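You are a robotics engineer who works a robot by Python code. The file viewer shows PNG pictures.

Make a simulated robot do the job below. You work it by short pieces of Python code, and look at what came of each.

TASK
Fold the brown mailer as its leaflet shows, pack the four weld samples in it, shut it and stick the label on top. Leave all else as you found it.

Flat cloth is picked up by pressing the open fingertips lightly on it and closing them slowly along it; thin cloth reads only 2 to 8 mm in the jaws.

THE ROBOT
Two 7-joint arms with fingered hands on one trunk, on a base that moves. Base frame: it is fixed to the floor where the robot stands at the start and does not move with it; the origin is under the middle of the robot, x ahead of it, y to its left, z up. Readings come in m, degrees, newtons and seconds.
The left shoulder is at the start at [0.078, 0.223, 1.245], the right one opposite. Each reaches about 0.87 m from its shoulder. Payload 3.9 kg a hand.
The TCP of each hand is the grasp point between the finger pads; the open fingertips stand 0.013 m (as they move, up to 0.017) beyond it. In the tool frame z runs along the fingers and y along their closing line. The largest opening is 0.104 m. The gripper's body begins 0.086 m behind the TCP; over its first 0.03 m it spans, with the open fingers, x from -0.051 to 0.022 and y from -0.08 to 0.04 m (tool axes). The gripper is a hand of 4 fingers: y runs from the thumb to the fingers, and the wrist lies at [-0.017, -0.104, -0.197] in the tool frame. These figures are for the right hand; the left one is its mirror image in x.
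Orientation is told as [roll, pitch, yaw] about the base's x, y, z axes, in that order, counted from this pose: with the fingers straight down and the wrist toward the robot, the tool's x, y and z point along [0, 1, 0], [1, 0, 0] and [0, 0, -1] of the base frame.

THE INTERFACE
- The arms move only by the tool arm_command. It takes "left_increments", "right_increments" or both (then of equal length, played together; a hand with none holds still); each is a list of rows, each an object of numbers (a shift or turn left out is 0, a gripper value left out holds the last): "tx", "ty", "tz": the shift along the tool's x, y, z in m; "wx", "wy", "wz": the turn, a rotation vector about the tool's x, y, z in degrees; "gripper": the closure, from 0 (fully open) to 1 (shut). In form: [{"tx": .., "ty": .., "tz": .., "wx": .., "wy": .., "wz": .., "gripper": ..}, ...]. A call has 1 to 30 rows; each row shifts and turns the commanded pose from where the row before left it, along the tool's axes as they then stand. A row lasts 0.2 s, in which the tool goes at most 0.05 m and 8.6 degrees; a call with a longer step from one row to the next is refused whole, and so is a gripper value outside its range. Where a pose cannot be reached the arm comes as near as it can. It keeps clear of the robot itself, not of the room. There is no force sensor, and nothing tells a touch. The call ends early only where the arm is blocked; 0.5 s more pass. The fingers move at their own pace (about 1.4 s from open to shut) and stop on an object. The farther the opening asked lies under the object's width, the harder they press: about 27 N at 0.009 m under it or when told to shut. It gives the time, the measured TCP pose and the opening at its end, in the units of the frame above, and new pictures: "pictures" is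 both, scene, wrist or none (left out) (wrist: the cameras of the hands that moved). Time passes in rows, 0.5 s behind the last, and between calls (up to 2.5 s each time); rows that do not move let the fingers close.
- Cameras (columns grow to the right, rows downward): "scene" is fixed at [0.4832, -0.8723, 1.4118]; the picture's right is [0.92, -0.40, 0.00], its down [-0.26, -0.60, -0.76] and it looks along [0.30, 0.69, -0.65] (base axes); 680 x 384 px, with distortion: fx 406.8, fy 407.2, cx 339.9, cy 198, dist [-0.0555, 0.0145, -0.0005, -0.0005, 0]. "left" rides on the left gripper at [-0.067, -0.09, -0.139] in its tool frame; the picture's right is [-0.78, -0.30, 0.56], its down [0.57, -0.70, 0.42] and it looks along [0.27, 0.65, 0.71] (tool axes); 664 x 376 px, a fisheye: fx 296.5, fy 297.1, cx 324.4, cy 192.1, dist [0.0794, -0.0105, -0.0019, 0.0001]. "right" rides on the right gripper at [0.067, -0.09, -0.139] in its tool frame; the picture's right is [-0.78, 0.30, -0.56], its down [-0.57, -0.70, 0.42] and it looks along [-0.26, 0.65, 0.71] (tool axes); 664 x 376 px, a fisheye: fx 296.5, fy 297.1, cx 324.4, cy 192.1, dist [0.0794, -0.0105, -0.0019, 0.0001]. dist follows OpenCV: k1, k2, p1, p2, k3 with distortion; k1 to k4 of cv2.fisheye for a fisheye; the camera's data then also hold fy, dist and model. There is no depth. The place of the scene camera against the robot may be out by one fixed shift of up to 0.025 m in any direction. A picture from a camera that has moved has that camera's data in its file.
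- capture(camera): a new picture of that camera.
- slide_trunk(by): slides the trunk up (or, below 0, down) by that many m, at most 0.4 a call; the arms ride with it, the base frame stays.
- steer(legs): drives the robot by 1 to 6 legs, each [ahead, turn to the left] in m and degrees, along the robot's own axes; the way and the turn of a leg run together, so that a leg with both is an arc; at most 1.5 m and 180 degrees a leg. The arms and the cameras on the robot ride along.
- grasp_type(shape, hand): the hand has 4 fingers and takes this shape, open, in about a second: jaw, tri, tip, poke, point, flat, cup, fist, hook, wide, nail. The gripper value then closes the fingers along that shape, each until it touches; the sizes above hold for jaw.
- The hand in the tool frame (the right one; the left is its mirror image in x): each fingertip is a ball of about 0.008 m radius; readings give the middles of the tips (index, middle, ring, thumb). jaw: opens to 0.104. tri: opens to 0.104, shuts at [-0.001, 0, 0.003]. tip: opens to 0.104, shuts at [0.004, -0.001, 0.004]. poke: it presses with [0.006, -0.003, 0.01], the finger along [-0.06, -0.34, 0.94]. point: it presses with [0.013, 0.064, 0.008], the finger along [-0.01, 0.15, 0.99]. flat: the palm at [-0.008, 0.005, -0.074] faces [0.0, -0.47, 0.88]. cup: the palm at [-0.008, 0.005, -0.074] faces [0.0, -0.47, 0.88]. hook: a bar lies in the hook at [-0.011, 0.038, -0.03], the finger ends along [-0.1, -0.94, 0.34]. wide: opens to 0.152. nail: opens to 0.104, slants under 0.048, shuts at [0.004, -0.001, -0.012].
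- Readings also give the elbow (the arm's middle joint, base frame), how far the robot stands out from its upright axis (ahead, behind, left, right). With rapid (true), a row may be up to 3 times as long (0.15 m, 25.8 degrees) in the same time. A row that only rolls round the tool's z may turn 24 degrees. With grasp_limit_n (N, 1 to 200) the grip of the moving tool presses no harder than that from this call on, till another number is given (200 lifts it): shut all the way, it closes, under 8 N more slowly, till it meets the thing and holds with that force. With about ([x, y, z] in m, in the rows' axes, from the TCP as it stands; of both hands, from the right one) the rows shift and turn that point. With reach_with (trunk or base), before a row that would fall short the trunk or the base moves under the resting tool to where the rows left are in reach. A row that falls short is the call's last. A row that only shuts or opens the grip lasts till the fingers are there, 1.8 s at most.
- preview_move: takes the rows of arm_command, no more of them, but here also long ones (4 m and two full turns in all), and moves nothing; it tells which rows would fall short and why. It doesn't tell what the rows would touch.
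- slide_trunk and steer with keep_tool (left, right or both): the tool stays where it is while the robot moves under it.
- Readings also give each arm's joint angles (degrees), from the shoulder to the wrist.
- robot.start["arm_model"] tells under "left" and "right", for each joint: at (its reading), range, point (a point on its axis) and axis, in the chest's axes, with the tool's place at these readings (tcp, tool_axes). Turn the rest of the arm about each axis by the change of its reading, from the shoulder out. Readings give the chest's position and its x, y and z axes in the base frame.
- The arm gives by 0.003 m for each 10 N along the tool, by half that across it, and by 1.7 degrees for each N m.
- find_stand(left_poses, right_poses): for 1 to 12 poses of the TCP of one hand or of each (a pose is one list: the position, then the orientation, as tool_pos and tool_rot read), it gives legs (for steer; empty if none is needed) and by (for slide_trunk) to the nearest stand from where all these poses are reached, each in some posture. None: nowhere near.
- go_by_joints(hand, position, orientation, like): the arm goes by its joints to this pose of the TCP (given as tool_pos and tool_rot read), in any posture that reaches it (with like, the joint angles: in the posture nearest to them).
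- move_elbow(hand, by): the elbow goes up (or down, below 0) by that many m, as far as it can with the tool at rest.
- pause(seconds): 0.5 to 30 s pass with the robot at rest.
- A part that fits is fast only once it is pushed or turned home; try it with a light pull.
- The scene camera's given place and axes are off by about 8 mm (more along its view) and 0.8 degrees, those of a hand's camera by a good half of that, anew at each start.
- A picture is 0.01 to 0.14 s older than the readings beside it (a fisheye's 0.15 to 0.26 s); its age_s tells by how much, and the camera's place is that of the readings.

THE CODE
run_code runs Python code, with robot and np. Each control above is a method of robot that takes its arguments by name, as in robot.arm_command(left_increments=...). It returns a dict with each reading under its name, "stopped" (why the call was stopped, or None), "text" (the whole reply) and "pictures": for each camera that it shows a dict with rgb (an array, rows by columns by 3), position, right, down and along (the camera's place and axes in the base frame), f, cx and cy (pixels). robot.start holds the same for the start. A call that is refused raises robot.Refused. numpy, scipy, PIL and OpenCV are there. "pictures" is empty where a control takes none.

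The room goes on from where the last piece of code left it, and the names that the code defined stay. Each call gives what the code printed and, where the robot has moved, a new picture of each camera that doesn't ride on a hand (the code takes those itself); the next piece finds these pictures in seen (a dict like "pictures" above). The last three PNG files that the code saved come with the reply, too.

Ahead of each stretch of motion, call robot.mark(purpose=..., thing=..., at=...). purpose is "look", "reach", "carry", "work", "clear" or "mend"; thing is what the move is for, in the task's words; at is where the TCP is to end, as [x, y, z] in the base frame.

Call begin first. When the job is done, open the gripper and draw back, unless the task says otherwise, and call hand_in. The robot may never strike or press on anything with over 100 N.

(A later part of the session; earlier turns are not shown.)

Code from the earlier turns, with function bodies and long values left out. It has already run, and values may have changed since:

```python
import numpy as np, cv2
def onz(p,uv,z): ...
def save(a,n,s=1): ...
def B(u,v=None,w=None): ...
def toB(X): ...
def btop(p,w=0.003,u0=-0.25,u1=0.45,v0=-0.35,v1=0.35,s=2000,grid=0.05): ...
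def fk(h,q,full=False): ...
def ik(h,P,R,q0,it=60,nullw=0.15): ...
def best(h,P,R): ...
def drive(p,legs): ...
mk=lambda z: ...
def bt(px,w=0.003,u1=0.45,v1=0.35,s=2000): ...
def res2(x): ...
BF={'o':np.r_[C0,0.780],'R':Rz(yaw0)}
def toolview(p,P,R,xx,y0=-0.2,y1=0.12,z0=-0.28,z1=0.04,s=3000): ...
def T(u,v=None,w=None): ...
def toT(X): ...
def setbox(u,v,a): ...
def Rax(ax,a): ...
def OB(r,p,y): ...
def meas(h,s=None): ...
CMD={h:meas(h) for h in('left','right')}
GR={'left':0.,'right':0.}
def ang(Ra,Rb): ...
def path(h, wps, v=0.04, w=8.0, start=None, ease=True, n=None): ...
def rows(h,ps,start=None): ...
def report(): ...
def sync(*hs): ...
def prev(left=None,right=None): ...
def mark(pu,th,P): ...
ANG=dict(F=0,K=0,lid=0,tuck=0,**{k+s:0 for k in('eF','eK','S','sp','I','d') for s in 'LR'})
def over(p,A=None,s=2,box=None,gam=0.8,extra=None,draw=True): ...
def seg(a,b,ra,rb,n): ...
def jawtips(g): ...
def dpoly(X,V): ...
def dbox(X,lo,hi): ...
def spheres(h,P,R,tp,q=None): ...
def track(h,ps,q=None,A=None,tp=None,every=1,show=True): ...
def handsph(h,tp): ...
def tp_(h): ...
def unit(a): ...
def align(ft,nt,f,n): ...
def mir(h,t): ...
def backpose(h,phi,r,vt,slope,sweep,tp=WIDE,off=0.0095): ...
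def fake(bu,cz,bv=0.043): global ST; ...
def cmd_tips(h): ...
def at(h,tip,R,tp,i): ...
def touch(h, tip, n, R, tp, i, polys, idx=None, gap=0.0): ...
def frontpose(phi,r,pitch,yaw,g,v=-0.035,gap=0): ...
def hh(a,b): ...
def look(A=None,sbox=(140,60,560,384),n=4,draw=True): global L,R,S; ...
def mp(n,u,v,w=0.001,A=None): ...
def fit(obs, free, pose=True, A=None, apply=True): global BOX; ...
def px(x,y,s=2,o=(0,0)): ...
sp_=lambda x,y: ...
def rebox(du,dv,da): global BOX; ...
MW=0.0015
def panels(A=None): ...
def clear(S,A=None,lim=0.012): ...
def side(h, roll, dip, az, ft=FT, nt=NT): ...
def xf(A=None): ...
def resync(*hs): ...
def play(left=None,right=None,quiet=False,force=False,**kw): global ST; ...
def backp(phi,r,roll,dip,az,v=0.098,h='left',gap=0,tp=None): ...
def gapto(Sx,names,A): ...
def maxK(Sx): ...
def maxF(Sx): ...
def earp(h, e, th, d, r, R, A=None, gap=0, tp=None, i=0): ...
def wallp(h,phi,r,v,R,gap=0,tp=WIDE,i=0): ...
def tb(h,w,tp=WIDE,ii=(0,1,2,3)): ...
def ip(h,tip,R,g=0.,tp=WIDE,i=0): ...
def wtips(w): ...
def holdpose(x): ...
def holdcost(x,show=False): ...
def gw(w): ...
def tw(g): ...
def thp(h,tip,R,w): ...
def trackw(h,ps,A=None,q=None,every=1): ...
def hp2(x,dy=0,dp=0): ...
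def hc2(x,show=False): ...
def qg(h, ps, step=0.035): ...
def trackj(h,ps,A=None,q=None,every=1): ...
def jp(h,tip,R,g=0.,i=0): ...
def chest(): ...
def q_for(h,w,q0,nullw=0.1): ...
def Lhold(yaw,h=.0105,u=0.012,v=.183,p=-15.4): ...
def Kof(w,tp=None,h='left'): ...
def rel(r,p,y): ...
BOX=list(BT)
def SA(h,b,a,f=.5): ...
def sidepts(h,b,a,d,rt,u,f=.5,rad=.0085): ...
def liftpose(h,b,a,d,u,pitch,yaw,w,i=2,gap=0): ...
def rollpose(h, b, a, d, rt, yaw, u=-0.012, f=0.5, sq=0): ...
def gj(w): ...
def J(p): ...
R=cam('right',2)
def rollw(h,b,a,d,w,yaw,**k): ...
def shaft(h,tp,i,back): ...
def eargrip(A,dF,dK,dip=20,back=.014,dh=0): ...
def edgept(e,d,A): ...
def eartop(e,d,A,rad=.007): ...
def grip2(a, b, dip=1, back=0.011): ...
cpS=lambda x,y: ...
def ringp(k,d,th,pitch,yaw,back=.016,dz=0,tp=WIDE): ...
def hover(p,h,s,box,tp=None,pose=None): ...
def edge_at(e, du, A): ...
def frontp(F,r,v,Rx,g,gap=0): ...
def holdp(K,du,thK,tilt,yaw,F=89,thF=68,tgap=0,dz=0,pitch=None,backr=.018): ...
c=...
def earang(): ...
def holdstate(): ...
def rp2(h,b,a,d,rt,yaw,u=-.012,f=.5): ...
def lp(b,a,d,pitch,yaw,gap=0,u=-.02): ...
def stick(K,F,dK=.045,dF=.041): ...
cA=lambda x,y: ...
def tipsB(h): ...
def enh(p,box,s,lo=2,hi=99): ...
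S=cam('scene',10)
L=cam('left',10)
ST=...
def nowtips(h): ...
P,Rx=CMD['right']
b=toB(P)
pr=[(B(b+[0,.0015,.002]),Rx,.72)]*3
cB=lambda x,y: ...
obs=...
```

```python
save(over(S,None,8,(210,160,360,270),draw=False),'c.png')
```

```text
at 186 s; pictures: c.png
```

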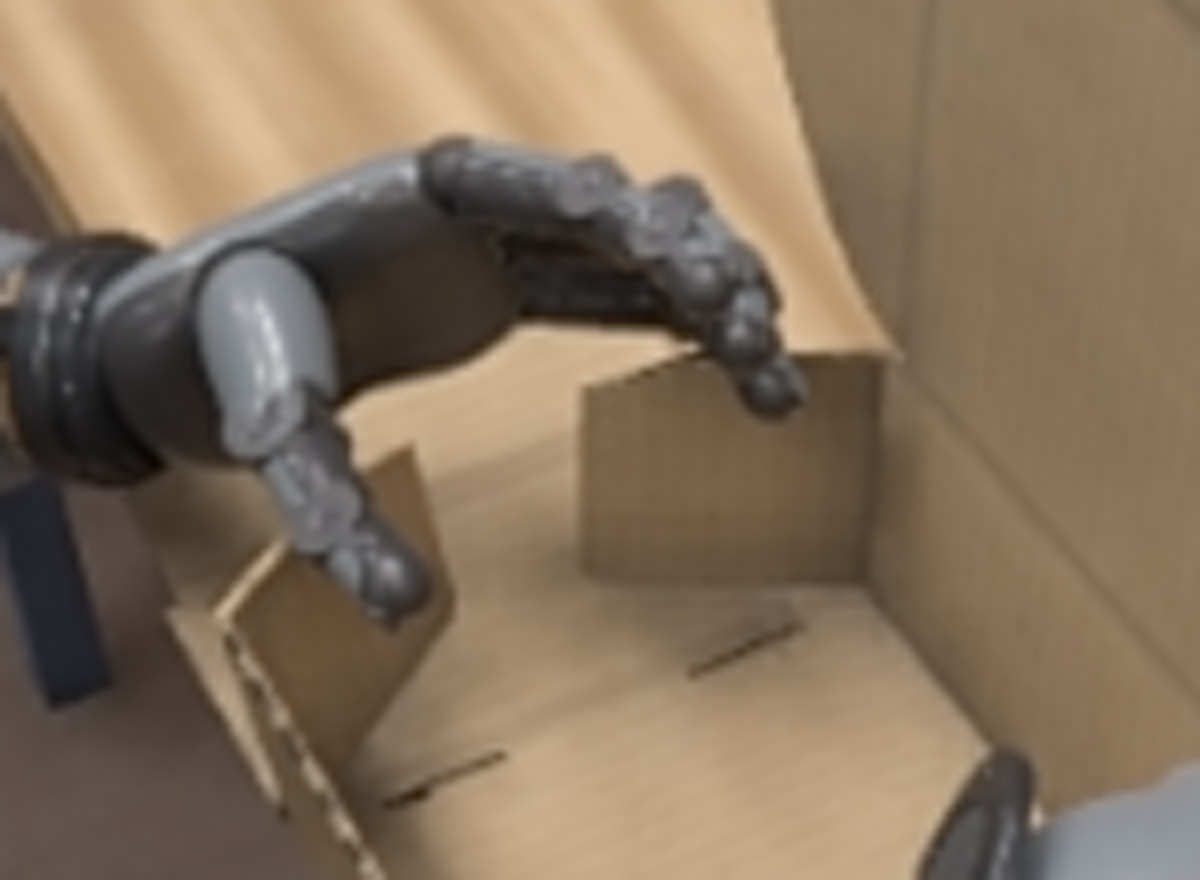

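```python
obs=[(S,cpS(385,806),'floor',-.0585,.1167),(S,cpS(505,756),'floor',-.0255,.1167),(S,cpS(690,677),'floor',.0255,.1167),(S,cpS(803,626),'floor',.0585,.1167),(S,cpS(218,618),'F',-.162,.12),(S,cpS(893,350),'K',.162,.12),(S,cpS(412,445),'eFL',-.144,.194),(S,cpS(583,390),'eKL',.144,.194),(S,px(350,742,12,(270,280)),'F',-.162,-.12),(S,sp_(913,607),'dR',.282,-.186),(S,sp_(502,222),'dL',.282,.186)]
fit(obs,['K','F','eKL','eFL']);ANG.update(SR=90)
TPH=tp_('left').copy()
def earpush(P,Rx,tp=TPH,h='left',es=('eFL','eKL')):
    Sx=spheres(h,P,Rx,tp)[:47];r=Sx[:,3]-.0013+.0015;o=[]
    for e in es:
        th=next((t for t in np.arange(165,40,-.5) if (dpoly(Sx[:,:3],panels({e:t})[e])-r).min()<0),None);o.append(th)
    return o
def midp(u,v,h,roll,pitch,yaw):
    Rx=OB(roll,pitch,yaw);m=(mir('left',TPH[2])+mir('left',TPH[3]))/2;return B([u,v,h])-Rx@m,Rx,GR['left']
for v in(.16,.15,.10,.095,.09):
    p=midp(0,v,.055,-76,-12,0);print(v,earpush(*p[:2]),tb('left',p,TPH))
```

```text
box [-0.1458 -0.0087 -0.3017] {'K': 85.1, 'F': 86.0, 'eKL': 61.2, 'eFL': 57.0} res [-0.2  0.5  0.2  0.   0.1 -0.1  0.2  0.1 -0.6 -0.8 -0.1 -1.2 -0.   0.1 -0.1 -0.  -0.  -0.5  1.   1.2 -0.7 -0.7]
0.16 [np.float64(54.0), np.float64(56.5)] [[0.041, 0.152, 0.091], [0.047, 0.156, 0.069], [0.051, 0.165, 0.049], [-0.051, 0.155, 0.061]]
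0.15 [np.float64(65.0), np.float64(66.5)] [[0.041, 0.142, 0.091], [0.047, 0.146, 0.069], [0.051, 0.155, 0.049], [-0.051, 0.145, 0.061]]
0.1 [np.float64(139.0), np.float64(132.0)] [[0.041, 0.092, 0.091], [0.047, 0.096, 0.069], [0.051, 0.105, 0.049], [-0.051, 0.095, 0.061]]
0.095 [np.float64(143.5), np.float64(136.5)] [[0.041, 0.087, 0.091], [0.047, 0.091, 0.069], [0.051, 0.1, 0.049], [-0.051, 0.09, 0.061]]
0.09 [np.float64(147.0), np.float64(140.5)] [[0.041, 0.082, 0.091], [0.047, 0.086, 0.069], [0.051, 0.095, 0.049], [-0.051, 0.085, 0.061]]
at 186 s; pictures: none, as the robot has not moved
```

```python
pe=midp(0,.097,.052,-76,-12,-3);print(earpush(*pe[:2]))
P0,R0_=CMD['left'];b0=toB(P0);print(b0)
WL=[(B(b0+[0,.012,.006]),R0_,None,.008),midp(0,.158,.092,-86,-17,4),midp(0,.169,.068,-78,-13,0),midp(0,.155,.053,-76,-12,-2),(*midp(0,.115,.052,-76,-12,-3),.014),(*pe,.008)]
pl=path('left',WL,v=.018,w=5);trackw('left',pl,every=1)
P,Rx=CMD['right'];pr=[(P,Rx,GR['right'])]*3+[(P,Rx,1.)]*(len(pl)-3);prev(pl,pr);
```

```text
[np.float64(139.5), np.float64(136.5)]
[-0.0055  0.11    0.1048]
0 [[0.037, 0.114, 0.134], [0.052, 0.117, 0.091], [-0.052, 0.105, 0.092]] [-24.  12.  -4. 121. 114. -44. -18.] e0.000 m23 eFL:-7(#42) eKL:-1(#31)
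1 [[0.037, 0.122, 0.137], [0.052, 0.125, 0.094], [-0.052, 0.113, 0.095]] [-24.  11.  -3. 121. 113. -45. -17.] e0.000 m22 eFL:-2(#43) eKL:3(#31)
2 [[0.038, 0.136, 0.136], [0.052, 0.141, 0.093], [-0.052, 0.129, 0.095]] [-24.  13.  -1. 123. 111. -46. -13.] e0.000 m21 eFL:3(#44) eKL:3(#33)
3 [[0.039, 0.154, 0.133], [0.052, 0.161, 0.091], [-0.052, 0.15, 0.094]] [-24.  15.   2. 124. 108. -47.  -9.] e0.000 m19 eFL:6(#46)
4 [[0.04, 0.16, 0.124], [0.052, 0.17, 0.082], [-0.052, 0.16, 0.088]] [-24.  18.   2. 125. 104. -47.  -5.] e0.000 m19 eFL:8(#46)
5 [[0.042, 0.162, 0.107], [0.052, 0.175, 0.065], [-0.052, 0.166, 0.074]] [-23.  21.   1. 125. 100. -47.  -2.] e0.000 m19 eFL:11(#46)
6 [[0.042, 0.15, 0.091], [0.052, 0.164, 0.049], [-0.052, 0.157, 0.06]] [-22.  21.  -1. 124.  97. -47.  -1.] e0.000 m20 eFL:4(#46) eKL:2(#7)
7 [[0.042, 0.135, 0.088], [0.052, 0.149, 0.047], [-0.052, 0.144, 0.058]] [-22.  21.  -3. 124.  95. -46.  -0.] e0.000 m20 eFL:-7(#46) eKL:-7(#20)
8 [[0.042, 0.12, 0.088], [0.052, 0.134, 0.046], [-0.052, 0.129, 0.058]] [-21.  21.  -6. 124.  92. -44.   1.] e0.000 m19 eFL:-7(#45) eKL:-5(#18)
9 [[0.042, 0.106, 0.088], [0.052, 0.121, 0.046], [-0.052, 0.116, 0.058]] [-20.  21.  -8. 124.  91. -43.   2.] e0.000 m19 eFL:-9(#43) eKL:-8(#17)
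10 [[0.042, 0.097, 0.088], [0.052, 0.111, 0.046], [-0.052, 0.107, 0.058]] [-20.  21.  -9. 125.  89. -41.   2.] e0.000 m19 eFL:-11(#42) eKL:-7(#16)
11 [[0.042, 0.089, 0.088], [0.052, 0.103, 0.046], [-0.052, 0.099, 0.058]] [-20.  21. -11. 125.  88. -40.   3.] e0.000 m19 eFL:-12(#42) eKL:-7(#30)
12 [[0.042, 0.086, 0.088], [0.052, 0.101, 0.046], [-0.052, 0.096, 0.058]] [-20.  21. -12. 125.  88. -39.   3.] e0.000 m19 eFL:-12(#41) eKL:-9(#15)
13 rows: every row is in reach
left fingertips at the last pose, as now bent (base frame): [[0.651, -0.358, 0.868], [0.655, -0.352, 0.848], [0.66, -0.343, 0.827], [0.56, -0.364, 0.839]]
right fingertips at the last pose, as now bent (base frame): [[0.62, -0.55, 0.812], [0.64, -0.548, 0.812], [0.66, -0.544, 0.815], [0.635, -0.592, 0.814]]
at 186 s; pictures: scene
```

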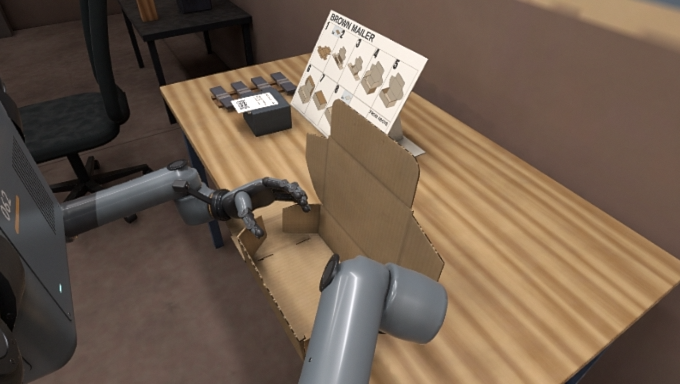

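```python
mark('work','brown mailer: left ears',pl[-1][0]);play(pl,pr);ANG.update(eFL=139,eKL=137);look();save(over(S,None,8,(210,160,360,270)),'c.png');print(tipsB('right'))
```

```text
left B [-0.0031  0.0946  0.069 ] err mm [ 0.3 -0.6  0.8] deg 0.3 w 0.0807 q [-17.6, 30.8, -15.8, 125.4, 93.0, -30.2, 4.0]
right B [-0.0109 -0.122   0.0341] err mm [ 1.4 -0.5 -2.1] deg 0.3 w 0.0042 q [13.7, 57.3, -24.1, 124.2, 84.0, -74.2, -44.6]
[[-0.0181 -0.1135  0.0299]
 [ 0.0001 -0.1135  0.0314]
 [ 0.0189 -0.1125  0.0341]
 [-0.0114 -0.1332  0.0323]]
at 189 s; pictures: scene, r.png, s.png, c.png
```

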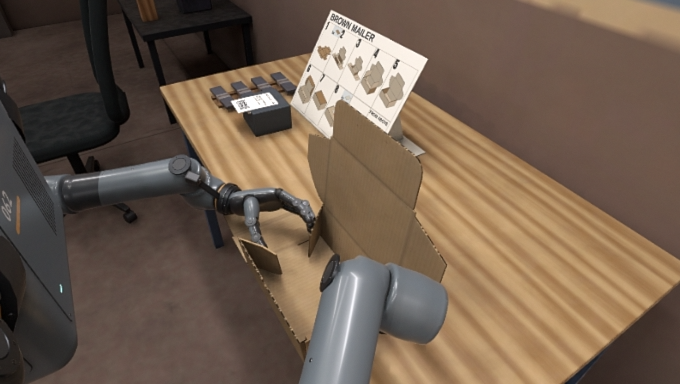

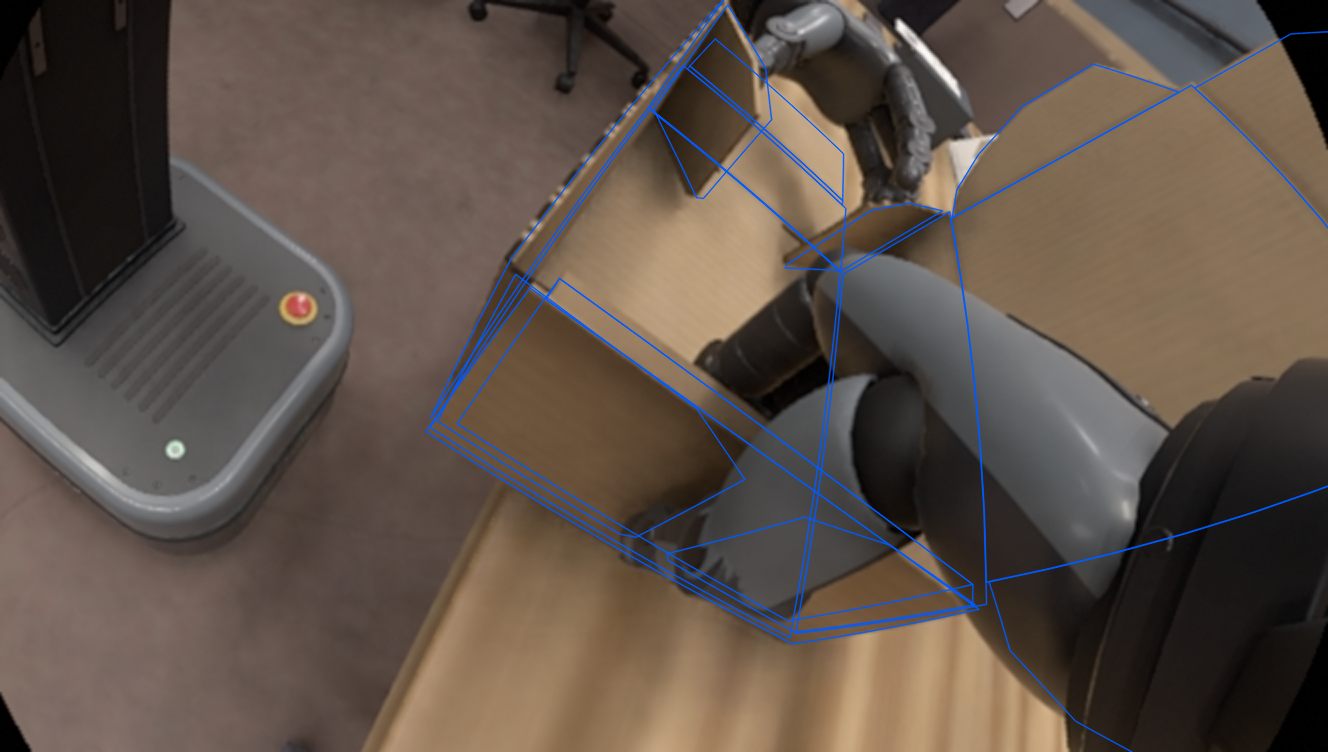

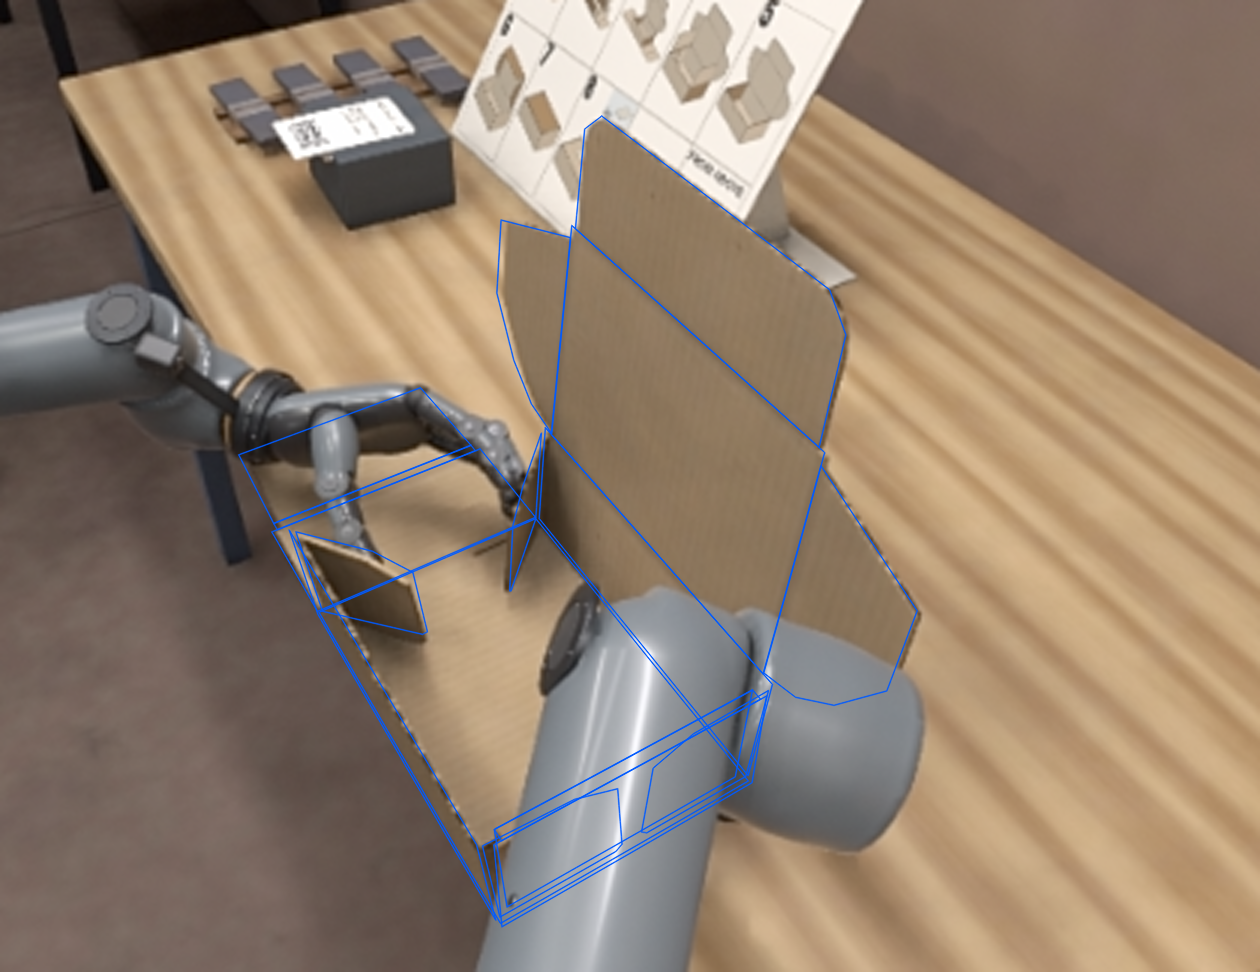

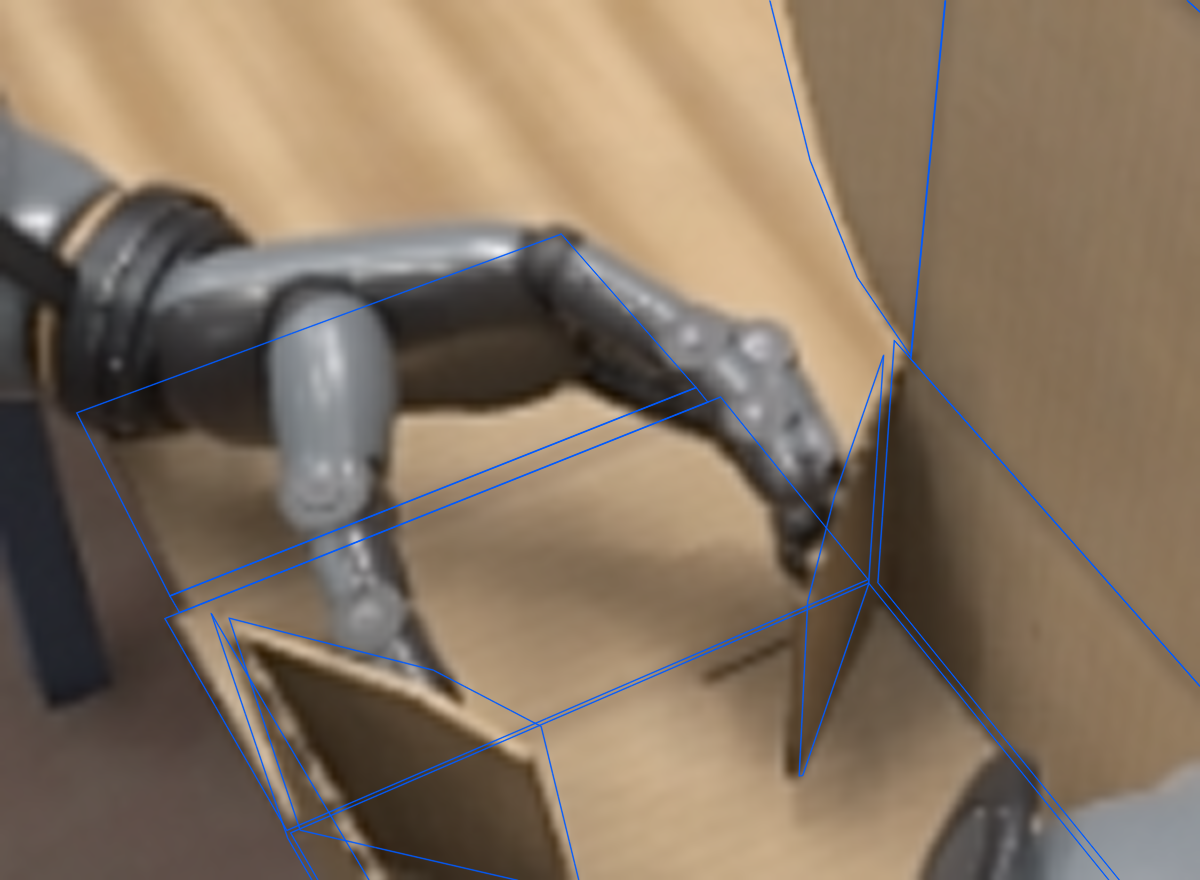

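```python
obs=[(S,cpS(703,682),'floor',.0255,.1167),(S,cpS(232,632),'F',-.162,.12),(S,cpS(905,358),'K',.162,.12),(S,cpS(532,755),'eFL',-.144,.194),(S,cpS(795,775),'eKL',.084,.192),(S,cpS(795,612),'eKL',.144,.194),(S,sp_(482,850),'F',-.162,-.12),(S,sp_(921,611),'dR',.282,-.186),(S,sp_(505,222),'dL',.282,.186),(S,sp_(424,642),'eFL',-.084,.192),(S,cpS(178,615),'SL',-.081,.206)]
fit(obs,['K','F','eKL','eFL']);print(earpush(*CMD['left']))
b=toB(CMD['left'][0]);
for du,dv,y in((0,0,-3),(.003,-.002,-5),(.004,-.003,-6)):
    print(earpush(B(b+[du,dv,0]),OB(-76,-12,y)))
```

```text
box [-0.1434 -0.0122 -0.2377] {'K': 85.6, 'F': 84.7, 'eKL': 132.3, 'eFL': 144.2} res [ 0.2 -0.  -1.4 -1.3 -0.1 -1.5  0.6  0.3 -0.1  0.2  0.3 -1.  -0.  -0.3  0.6  1.3 -0.6 -0.   0.4  0.3 -0.1  0.9]
[np.float64(137.5), np.float64(132.5)]
[np.float64(137.5), np.float64(132.0)]
[np.float64(134.5), np.float64(138.0)]
[np.float64(133.5), np.float64(140.5)]
at 189 s; pictures: none, as the robot has not moved
```

```python
for p in((0,100),(40,170),(75,232)): print(np.round(toB(onz(S,cpS(*p),.78)[0] if np.ndim(onz(S,cpS(*p),.78))>1 else onz(S,cpS(*p),.78)),4))
def lpl(b,a,d,u,pitch,yaw,w,i,gap=0): p=liftpose('left',b,a,d,u,pitch,yaw,w,i,gap);return (p[0],p[1],gw(w))
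BOX0=list(BOX);BOX[0]-=.008;setbox(*BOX)
ANG.update(eFL=75,eKL=75,SL=0,spL=0,IL=0)
w_=.082
spec=[(0,0,.04,-.062,-48,48,w_,2,.005),(12,1,.04,-.061,-48,50,w_,2),(26,4,.042,-.058,-49,54,w_,2),(40,7,.046,-.045,-52,62,w_,1),(52,10,.052,-.028,-56,72,w_,0),(66,13,.057,-.02,-59,82,w_,0),(83,10,.056,-.02,-61,88,w_,0)]
W=[lpl(*s) for s in spec];q=trackw('left',W,[SA('left',s[0],s[1]) for s in spec],q=np.array([-10,36,-20,98,135,-86,81.])*0+np.array(ST['left_joint angles']))
BOX=BOX0;setbox(*BOX)
```

```text
[-0.0478  0.4477  0.    ]
[-0.0487  0.4075  0.    ]
[-0.0495  0.3738  0.    ]
0 [[-0.093, 0.221, -0.044], [-0.062, 0.253, -0.041], [-0.13, 0.278, -0.115]] [ -41.   15.   10.  114.  114.  -61. -102.] e0.000 m25 IL:3(#29)
1 [[-0.093, 0.227, -0.005], [-0.061, 0.258, -0.002], [-0.129, 0.285, -0.076]] [-42.  15.  13. 121. 112. -63. -95.] e0.000 m23 IL:-1(#29) table:8(#33)
2 [[-0.093, 0.224, 0.04], [-0.058, 0.252, 0.042], [-0.123, 0.284, -0.033]] [-42.  16.  16. 126. 112. -66. -88.] e0.000 m17 IL:-1(#29)
3 [[-0.064, 0.225, 0.083], [-0.026, 0.249, 0.085], [-0.084, 0.285, 0.007]] [-31.  20.  18. 124. 115. -73. -81.] e0.000 m20 IL:-1(#7)
4 [[-0.028, 0.211, 0.115], [0.014, 0.228, 0.117], [-0.035, 0.268, 0.035]] [-17.  23.  17. 116. 118. -79. -77.] e0.000 m28 IL:-1(#7)
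5 [[-0.02, 0.179, 0.139], [0.024, 0.189, 0.141], [-0.017, 0.233, 0.056]] [ -8.  24.  12. 111. 121. -84. -75.] e0.000 m31 IL:-1(#7)
6 [[-0.02, 0.14, 0.148], [0.025, 0.145, 0.15], [-0.011, 0.191, 0.063]] [ -4.  23.   7. 109. 121. -85. -74.] e0.000 m30 IL:-1(#7)
at 189 s; pictures: none, as the robot has not moved
```

```python
gl=GR['left'];b=toB(CMD['left'][0])
p_push=(B(b+[.005,-.003,0]),OB(-76,-12,-6),gl)
def ipl(t,Rx): return ip('left',t,Rx,gl,TPH,0)
from scipy.spatial.transform import Rotation as Ro_, Slerp as Sl_
def mixR(A_,B_,f): return Sl_([0,1],Ro_.from_matrix([A_,B_]))(f).as_matrix()
Ra=OB(-76,-12,-3);Rb_=OB(0,-48,-48);print(ang(Ra,Rb_))
first=lpl(0,0,.04,-.066,-48,48,w_,2,.005)
WL=[midp(-.002,.125,.054,-76,-12,-4),ipl((.025,.165,.095),mixR(Ra,Rb_,.1)),ipl((-.045,.2,.09),mixR(Ra,Rb_,.45)),ipl((-.125,.218,.035),mixR(Ra,Rb_,.85)),ipl((-.135,.22,-.025),Rb_),ipl((-.118,.22,-.046),Rb_),first]
p1=path('left',[p_push],v=.004,w=2);p2=path('left',[(*x[:2],gl) for x in WL],v=.03,w=7,start=p1[-1]);print(len(p1),len(p2));trackw('left',p2);prev(p1+p2);
```

```text
71.76972095212425
3 16
0 [[0.042, 0.099, 0.089], [0.052, 0.113, 0.047], [-0.051, 0.112, 0.059]] [-17.  31. -13. 123.  97. -35.   2.] e0.000 m20 eFL:-8(#44) eKL:-5(#18)
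1 [[0.037, 0.128, 0.091], [0.048, 0.143, 0.05], [-0.056, 0.14, 0.059]] [-20.  30.  -8. 125. 100. -38.  -2.] e0.000 m19 eFL:3(#46) eKL:-7(#20)
2 [[0.03, 0.156, 0.094], [0.042, 0.173, 0.055], [-0.061, 0.169, 0.058]] [-23.  30.  -2. 125. 103. -42.  -7.] e0.000 m18 
3 [[0.019, 0.173, 0.096], [0.034, 0.192, 0.059], [-0.07, 0.187, 0.054]] [-25.  28.   1. 126. 103. -45. -13.] e0.000 m17 
4 [[0.001, 0.184, 0.097], [0.02, 0.205, 0.062], [-0.083, 0.202, 0.048]] [-29.  26.   4. 128. 103. -48. -20.] e0.000 m15 
5 [[-0.019, 0.192, 0.095], [0.003, 0.216, 0.063], [-0.099, 0.213, 0.041]] [-33.  24.   7. 130. 104. -51. -27.] e0.000 m13 
6 [[-0.039, 0.198, 0.091], [-0.015, 0.225, 0.064], [-0.114, 0.224, 0.032]] [-36.  21.   9. 132. 104. -54. -36.] e0.000 m11 
7 [[-0.059, 0.204, 0.086], [-0.033, 0.232, 0.063], [-0.128, 0.234, 0.023]] [-40.  18.  11. 133. 105. -57. -44.] e0.000 m10 
8 [[-0.081, 0.209, 0.077], [-0.053, 0.239, 0.058], [-0.144, 0.244, 0.01]] [-43.  15.  13. 134. 106. -60. -54.] e0.000 m9 
9 [[-0.102, 0.213, 0.064], [-0.072, 0.244, 0.05], [-0.159, 0.254, -0.006]] [-46.  12.  14. 134. 107. -63. -64.] e0.000 m10 
10 [[-0.118, 0.216, 0.047], [-0.087, 0.248, 0.038], [-0.169, 0.262, -0.024]] [-48.  10.  15. 132. 107. -65. -74.] e0.000 m11 
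11 [[-0.126, 0.218, 0.028], [-0.095, 0.25, 0.023], [-0.172, 0.269, -0.044]] [-49.   8.  15. 130. 108. -67. -83.] e0.000 m14 
12 [[-0.132, 0.22, -0.002], [-0.1, 0.252, -0.003], [-0.173, 0.274, -0.074]] [-48.   7.  15. 124. 108. -68. -93.] e0.000 m18 
13 [[-0.133, 0.219, -0.031], [-0.101, 0.252, -0.028], [-0.17, 0.277, -0.102]] [ -46.    6.   14.  119.  108.  -69. -100.] e0.000 m20 
14 [[-0.111, 0.22, -0.044], [-0.08, 0.252, -0.042], [-0.148, 0.277, -0.116]] [ -41.    7.   14.  115.  107.  -68. -100.] e0.000 m24 
15 [[-0.097, 0.221, -0.037], [-0.066, 0.253, -0.034], [-0.134, 0.278, -0.108]] [-40.   8.  13. 116. 107. -67. -98.] e0.000 m26 IL:2(#29) table:6(#33)
19 rows: every row is in reach
left fingertips at the last pose, as now bent (base frame): [[0.496, -0.25, 0.745], [0.51, -0.233, 0.745], [0.522, -0.214, 0.747], [0.451, -0.2, 0.673]]
at 189 s; pictures: scene
```

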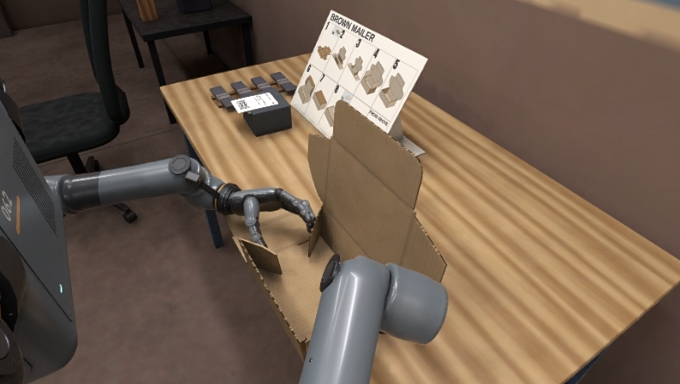

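```python
play(p1+[p1[-1]],quiet=True);mark('reach','brown mailer: left side wall',p2[-1][0]);play(p2);look();save(over(S,None,8,(210,160,360,270)),'c.png')
```

```text
left B [-0.1132  0.2541 -0.069 ] err mm [-0.1 -0.6  1.4] deg 0.3 w 0.0833 q [-40.8, 13.8, 10.4, 115.8, 111.5, -61.5, -99.7]
right B [-0.0135 -0.1181  0.0341] err mm [ 1.4 -0.  -2.1] deg 0.3 w 0.0043 q [13.7, 57.2, -24.2, 124.2, 84.0, -74.2, -44.5]
at 194 s; pictures: scene, r.png, s.png, c.png
```

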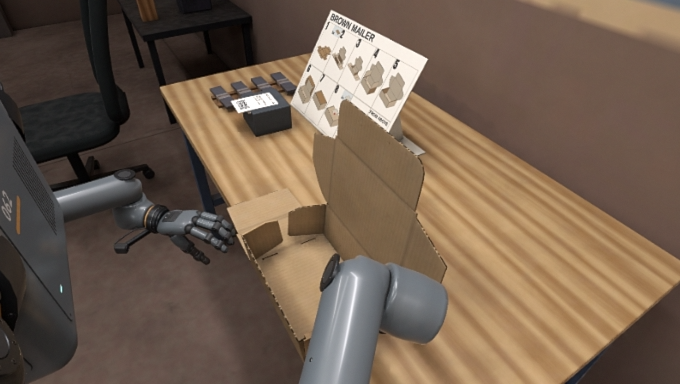

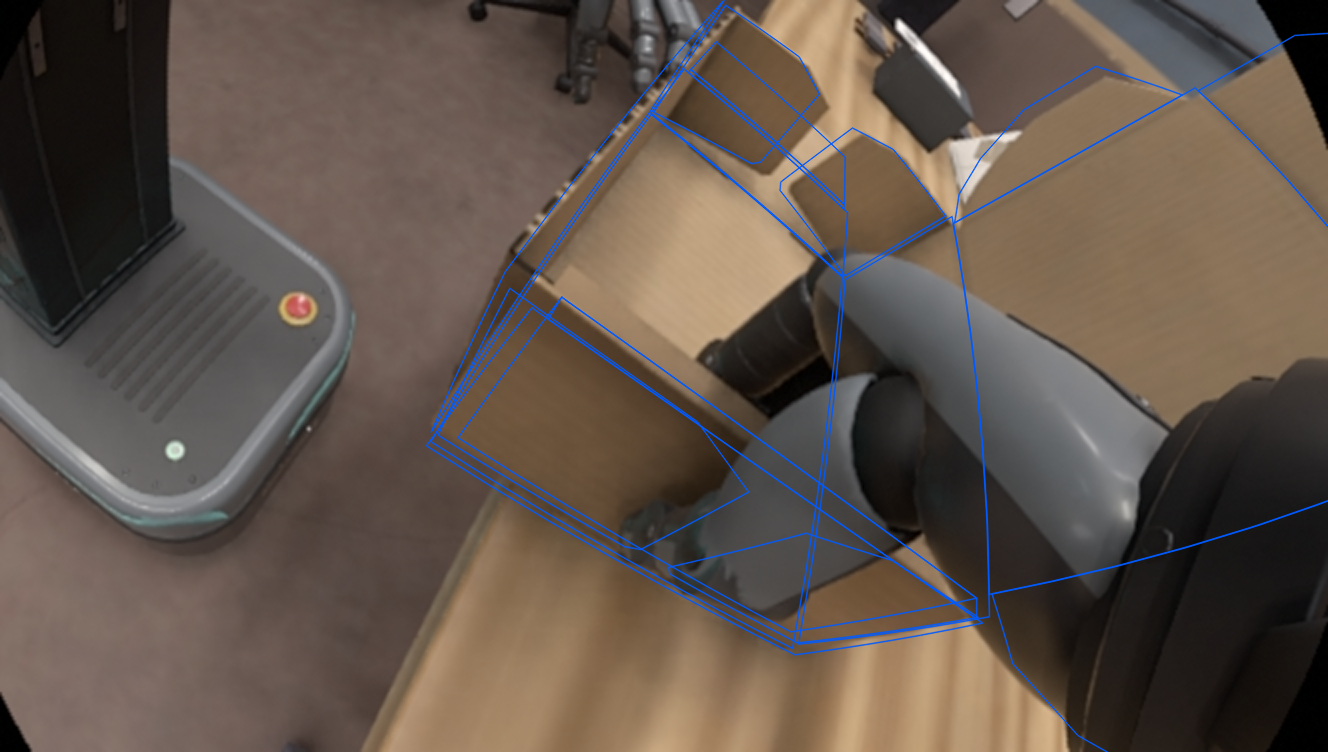

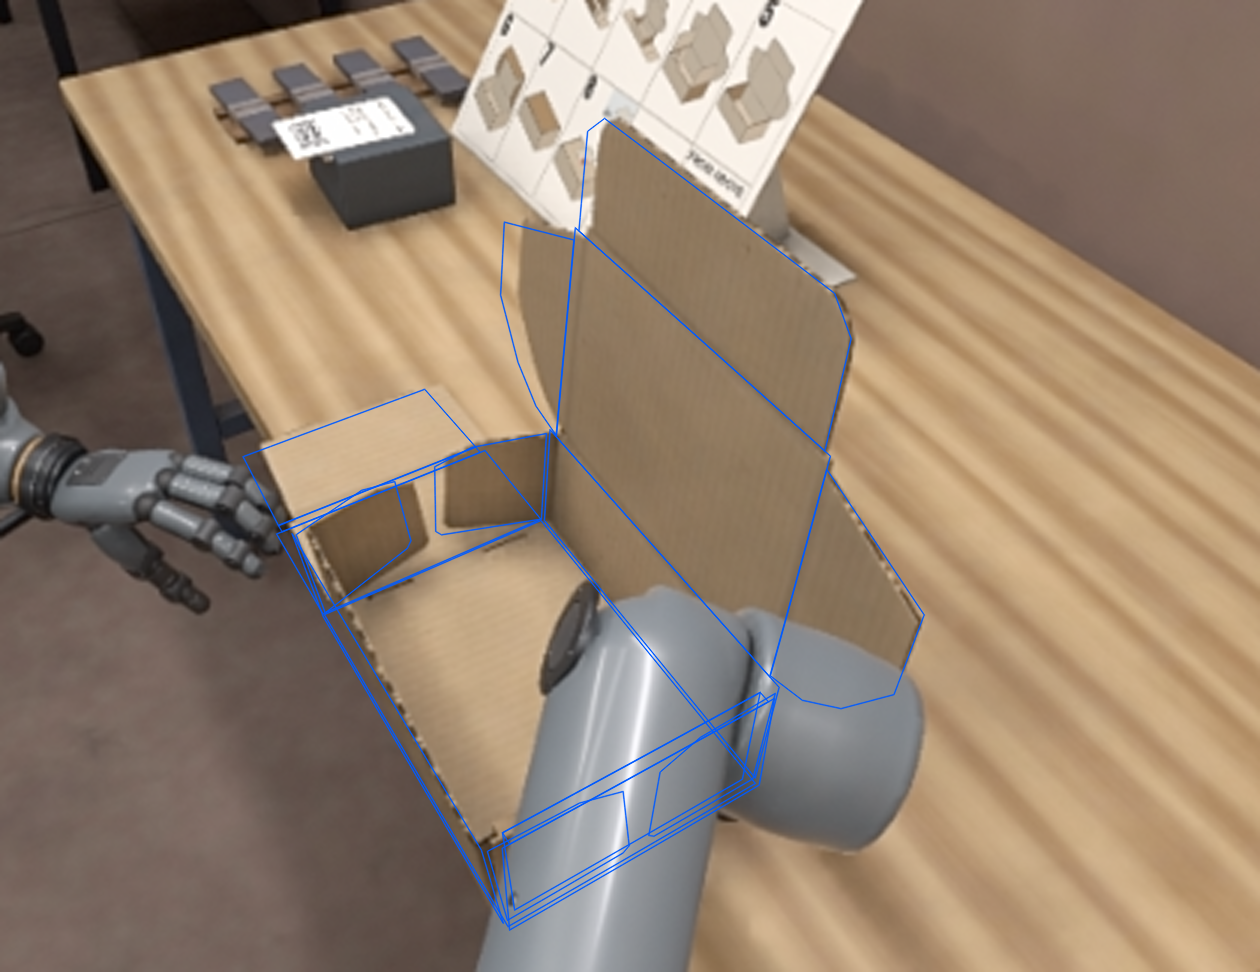

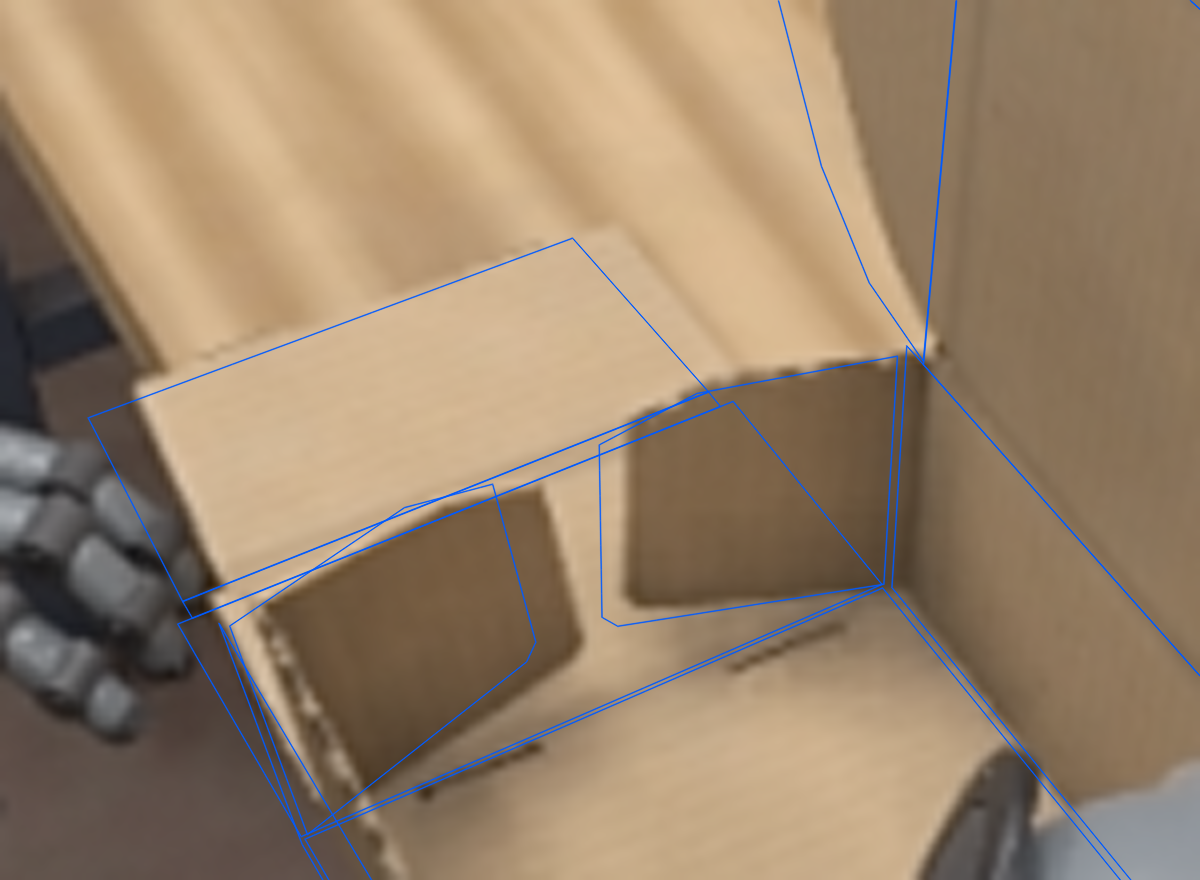

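```python
obs=[(S,cpS(420,797),'floor',-.0585,.1167),(S,cpS(543,746),'floor',-.0255,.1167),(S,cpS(731,670),'floor',.0255,.1167),(S,cpS(845,626),'floor',.0585,.1167),(S,cpS(258,603),'F',-.162,.12),(S,cpS(937,350),'K',.162,.12),(S,cpS(540,487),'eFL',-.144,.194),(S,cpS(582,645),'eFL',-.084,.192),(S,cpS(628,418),'eKL',.144,.194),(S,cpS(630,602),'eKL',.084,.192),(S,sp_(483,843),'F',-.162,-.12),(S,sp_(921,618),'dR',.282,-.186),(S,sp_(525,222),'dL',.282,.186),(S,cpS(132,385),'IL',-.074,.293),(S,cpS(620,226),'IL',.074,.293)]
fit(obs,['K','F','eKL','eFL','SL']);print(tipsB('right'));print(tipsB('left'));print(np.array(ST['right_fingertips']))
X=xf()
for e,u in(('eKL',.084),('eFL',-.084)):
    p=X[e][0]@[u,.192,MW]+X[e][1];print(e,p,np.degrees(np.arctan2(p[2]-.003,p[1]-.1235)))
print(toT(B([-.0755,.25,0])));look()
```

```text
box [-0.1401 -0.0118 -2.2416] {'K': 85.2, 'F': 86.2, 'eKL': 71.8, 'eFL': 78.9, 'SL': 0.4} res [ 0.2  0.   0.4  0.1  0.1  0.2  0.2 -0.1 -0.3 -0.9  0.2 -1.1  0.5 -0.5 -1.   1.   0.2  0.3  0.8 -0.5 -0.8 -0.4  1.2  1.1 -1.3 -0.9 -0.2  0.6 -0.4 -0.5]
[[-0.0204 -0.1101  0.0306]
 [-0.0019 -0.1101  0.0314]
 [ 0.0169 -0.1105  0.0338]
 [-0.0127 -0.1302  0.0323]]
[[-0.1085  0.2162 -0.0353]
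 [-0.0926  0.2307 -0.0358]
 [-0.0777  0.2491 -0.0345]
 [-0.1463  0.2723 -0.1088]]
[[ 0.0078  0.0089  0.0034]
 [-0.0107  0.0089  0.0026]
 [-0.0295  0.0085  0.0002]
 [ 0.0001 -0.0112  0.002 ]]
eKL [0.0121 0.1432 0.0122] 25.10026630027593
eFL [-0.0095  0.1345  0.0112] 36.72526382137999
[-0.2058  0.2409  0.    ]
at 194 s; pictures: l.png, r.png, s.png
```

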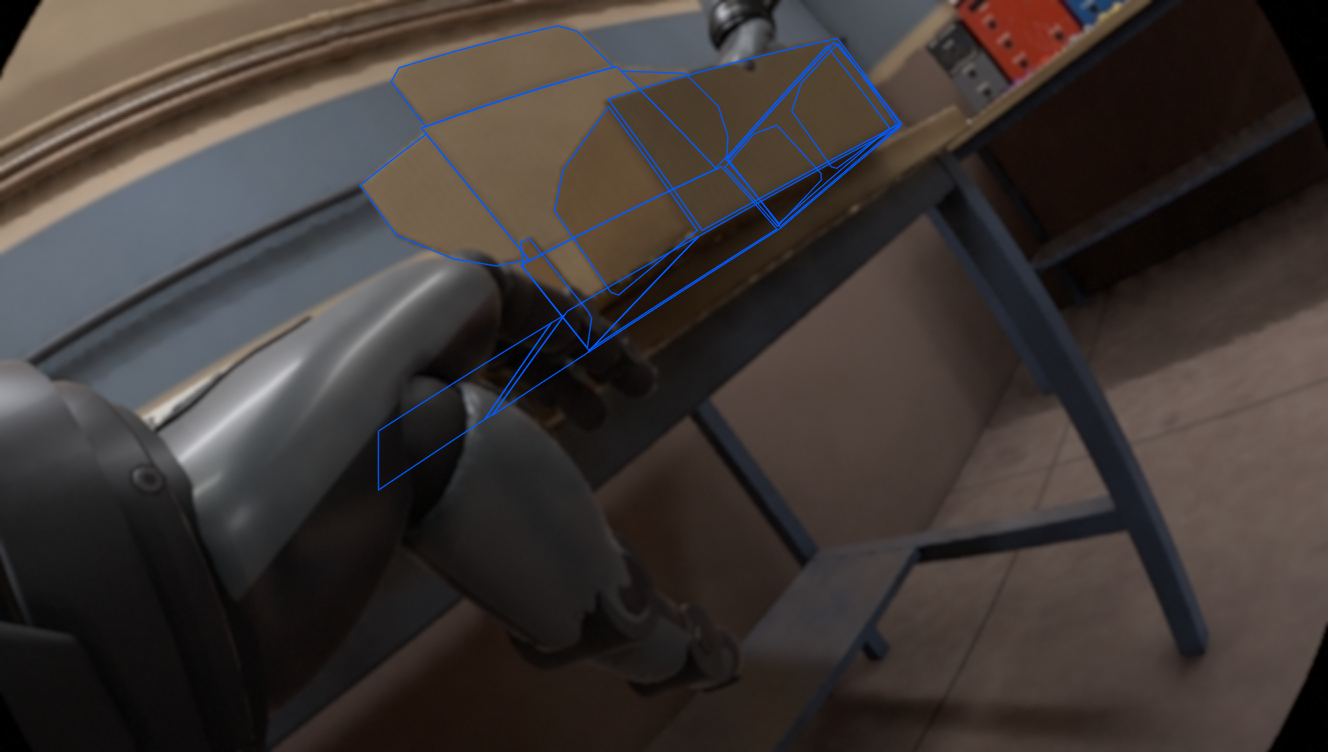

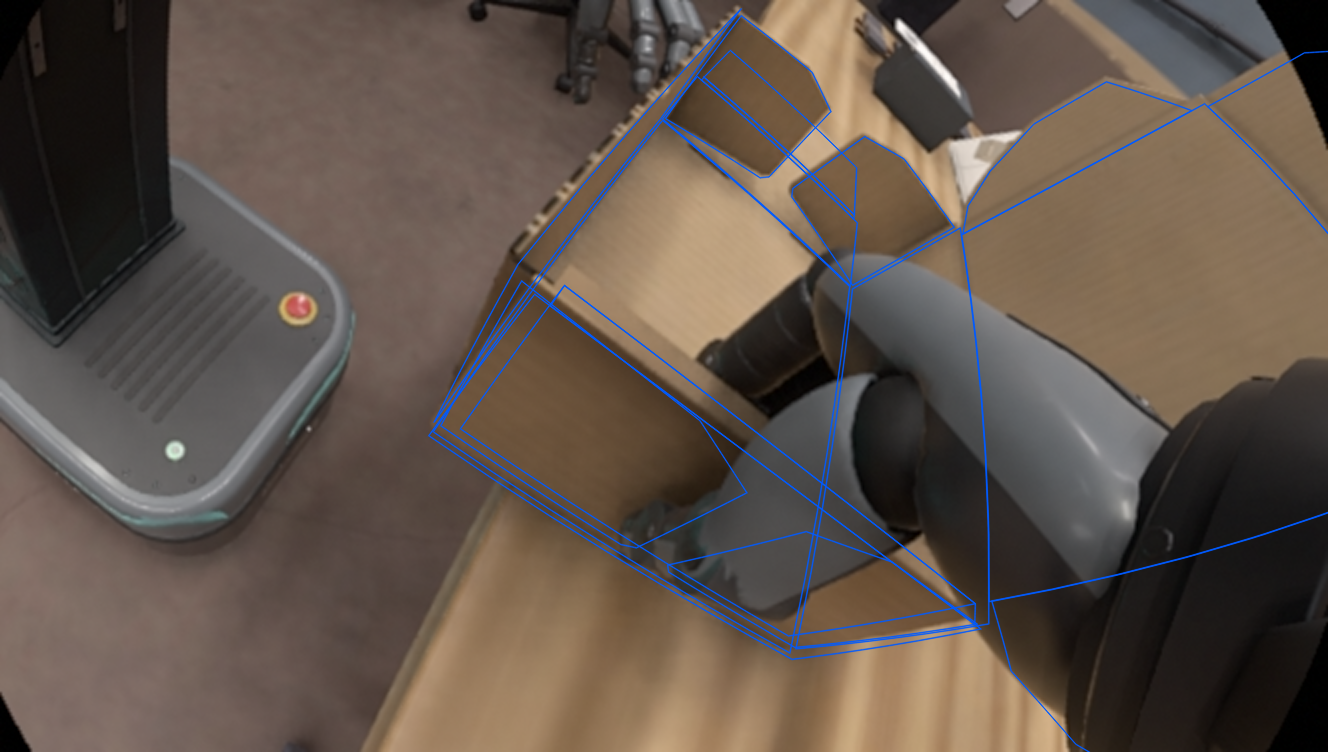

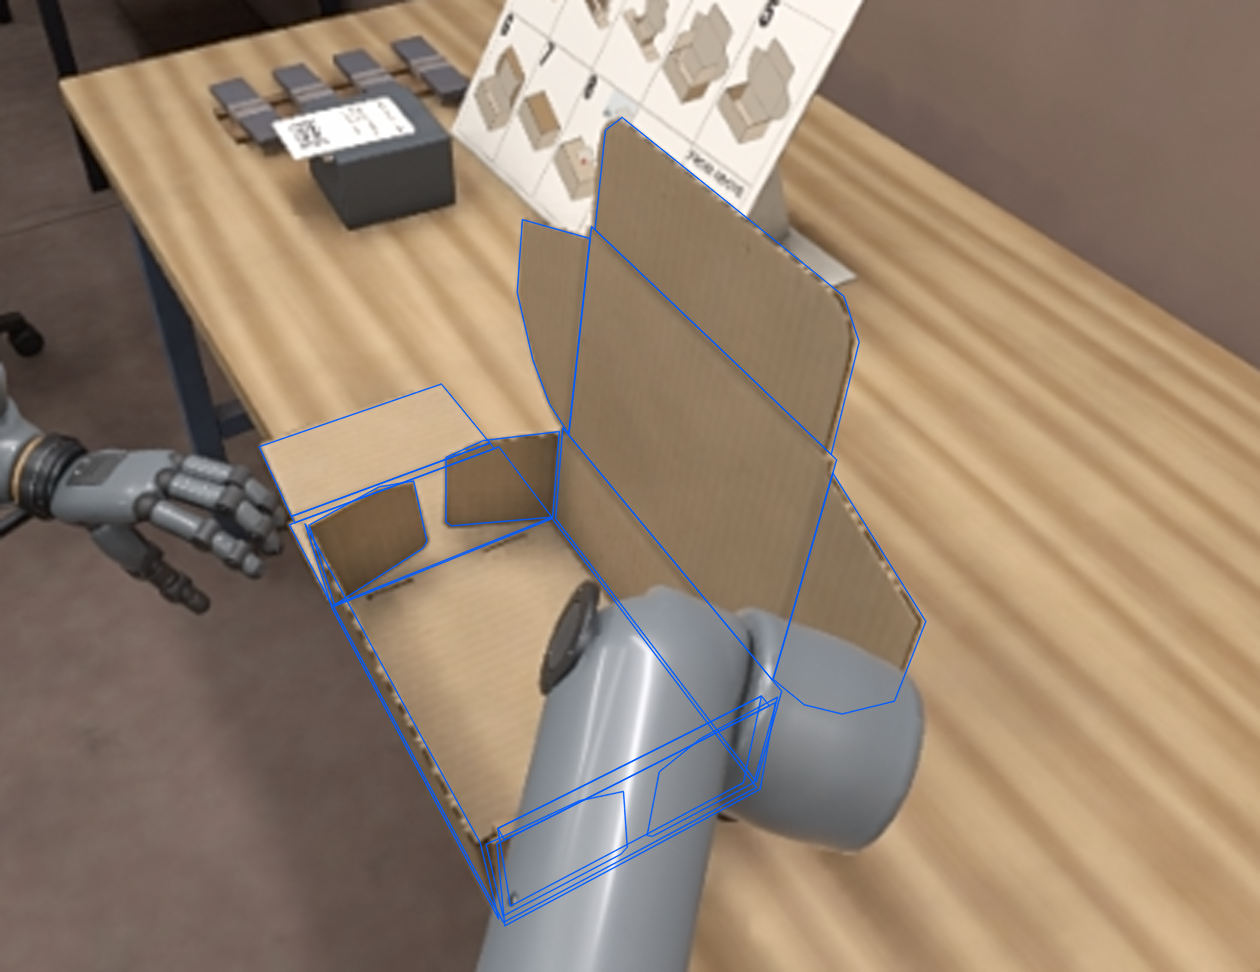

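```python
P,Rx=CMD['right'];dy=3.2
Rz=Ro_.from_euler('z',dy,degrees=True).as_matrix();piv=B([-.006,-.12,.033])
pr=path('right',[(piv+Rz@(P-piv),Rz@Rx,1.)],n=5);pr+=[pr[-1]]*2
c=piv+Rz@(B([0,0,0])-piv);ct=toT(c);BOX=[ct[0],ct[1],BOX[2]+dy];setbox(*BOX);print(BOX,toT(B([-.0755,.25,0])))
first=lpl(0,0,.04,-.064,-48,48,w_,2,.006);pl=path('left',[first],n=3);trackw('left',pl)
mark('work','brown mailer: left side wall',first[0]);play(pl,pr);look();save(over(S,None,8,(210,160,360,270)),'c.png')
```

```text
Traceback (most recent call last):
  File "code166", line 4, in <module>
    c=piv+Rz@(B([0,0,0])-piv);ct=toT(c);BOX=[ct[0],ct[1],BOX[2]+dy];setbox(*BOX);print(BOX,toT(B([-.0755,.25,0])))
                                                                    ~~~~~~^^^^^^
  File "code14", line 8, in setbox
    def setbox(u,v,a): BF['o']=T(u,v,0);BF['R']=TF['R']@Rz(a)
                                                        ~~^^^
TypeError: 'numpy.ndarray' object is not callable
at 194 s; pictures: none, as the robot has not moved
```

```python
Rturn=Rz.copy()
def Rz(a): return Ro_.from_euler('z',a,degrees=True).as_matrix()
print(BOX);setbox(*BOX);print(toT(B([-.0755,.25,0])),np.round(BF['R'],4))
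first=lpl(0,0,.04,-.064,-48,48,w_,2,.006);pl=path('left',[first],n=3);trackw('left',pl)
mark('work','brown mailer: left side wall',first[0]);play(pl,pr);look();save(over(S,None,8,(210,160,360,270)),'c.png')
```

```text
[np.float64(-0.14683067557181595), np.float64(-0.011406192707225022), np.float64(0.958397931459261)]
[-0.2265  0.2373  0.    ] [[ 0.9836 -0.1805  0.    ]
 [ 0.1805  0.9836  0.    ]
 [ 0.      0.      1.    ]]
0 [[-0.091, 0.222, -0.038], [-0.059, 0.253, -0.035], [-0.127, 0.28, -0.109]] [ -41.   12.   11.  115.  110.  -63. -100.] e0.000 m25 IL:-2(#29) table:8(#33)
1 [[-0.094, 0.221, -0.04], [-0.062, 0.253, -0.038], [-0.131, 0.279, -0.112]] [ -41.   10.   12.  116.  109.  -64. -100.] e0.000 m24 IL:2(#29) table:12(#33)
2 [[-0.095, 0.221, -0.042], [-0.064, 0.253, -0.039], [-0.132, 0.278, -0.113]] [ -41.    9.   12.  116.  109.  -64. -100.] e0.000 m24 IL:4(#29)
left B [-0.113   0.2539 -0.0739] err mm [-1.8 -0.7  1.5] deg 0.3 w 0.0833 q [-42.2, 12.6, 10.2, 115.9, 111.6, -61.0, -101.1]
right B [-0.0128 -0.119   0.0342] err mm [ 1.2  0.  -2. ] deg 0.5 w 0.0045 q [14.8, 57.0, -24.4, 123.1, 86.0, -75.7, -47.8]
at 196 s; pictures: scene, r.png, s.png, c.png
```

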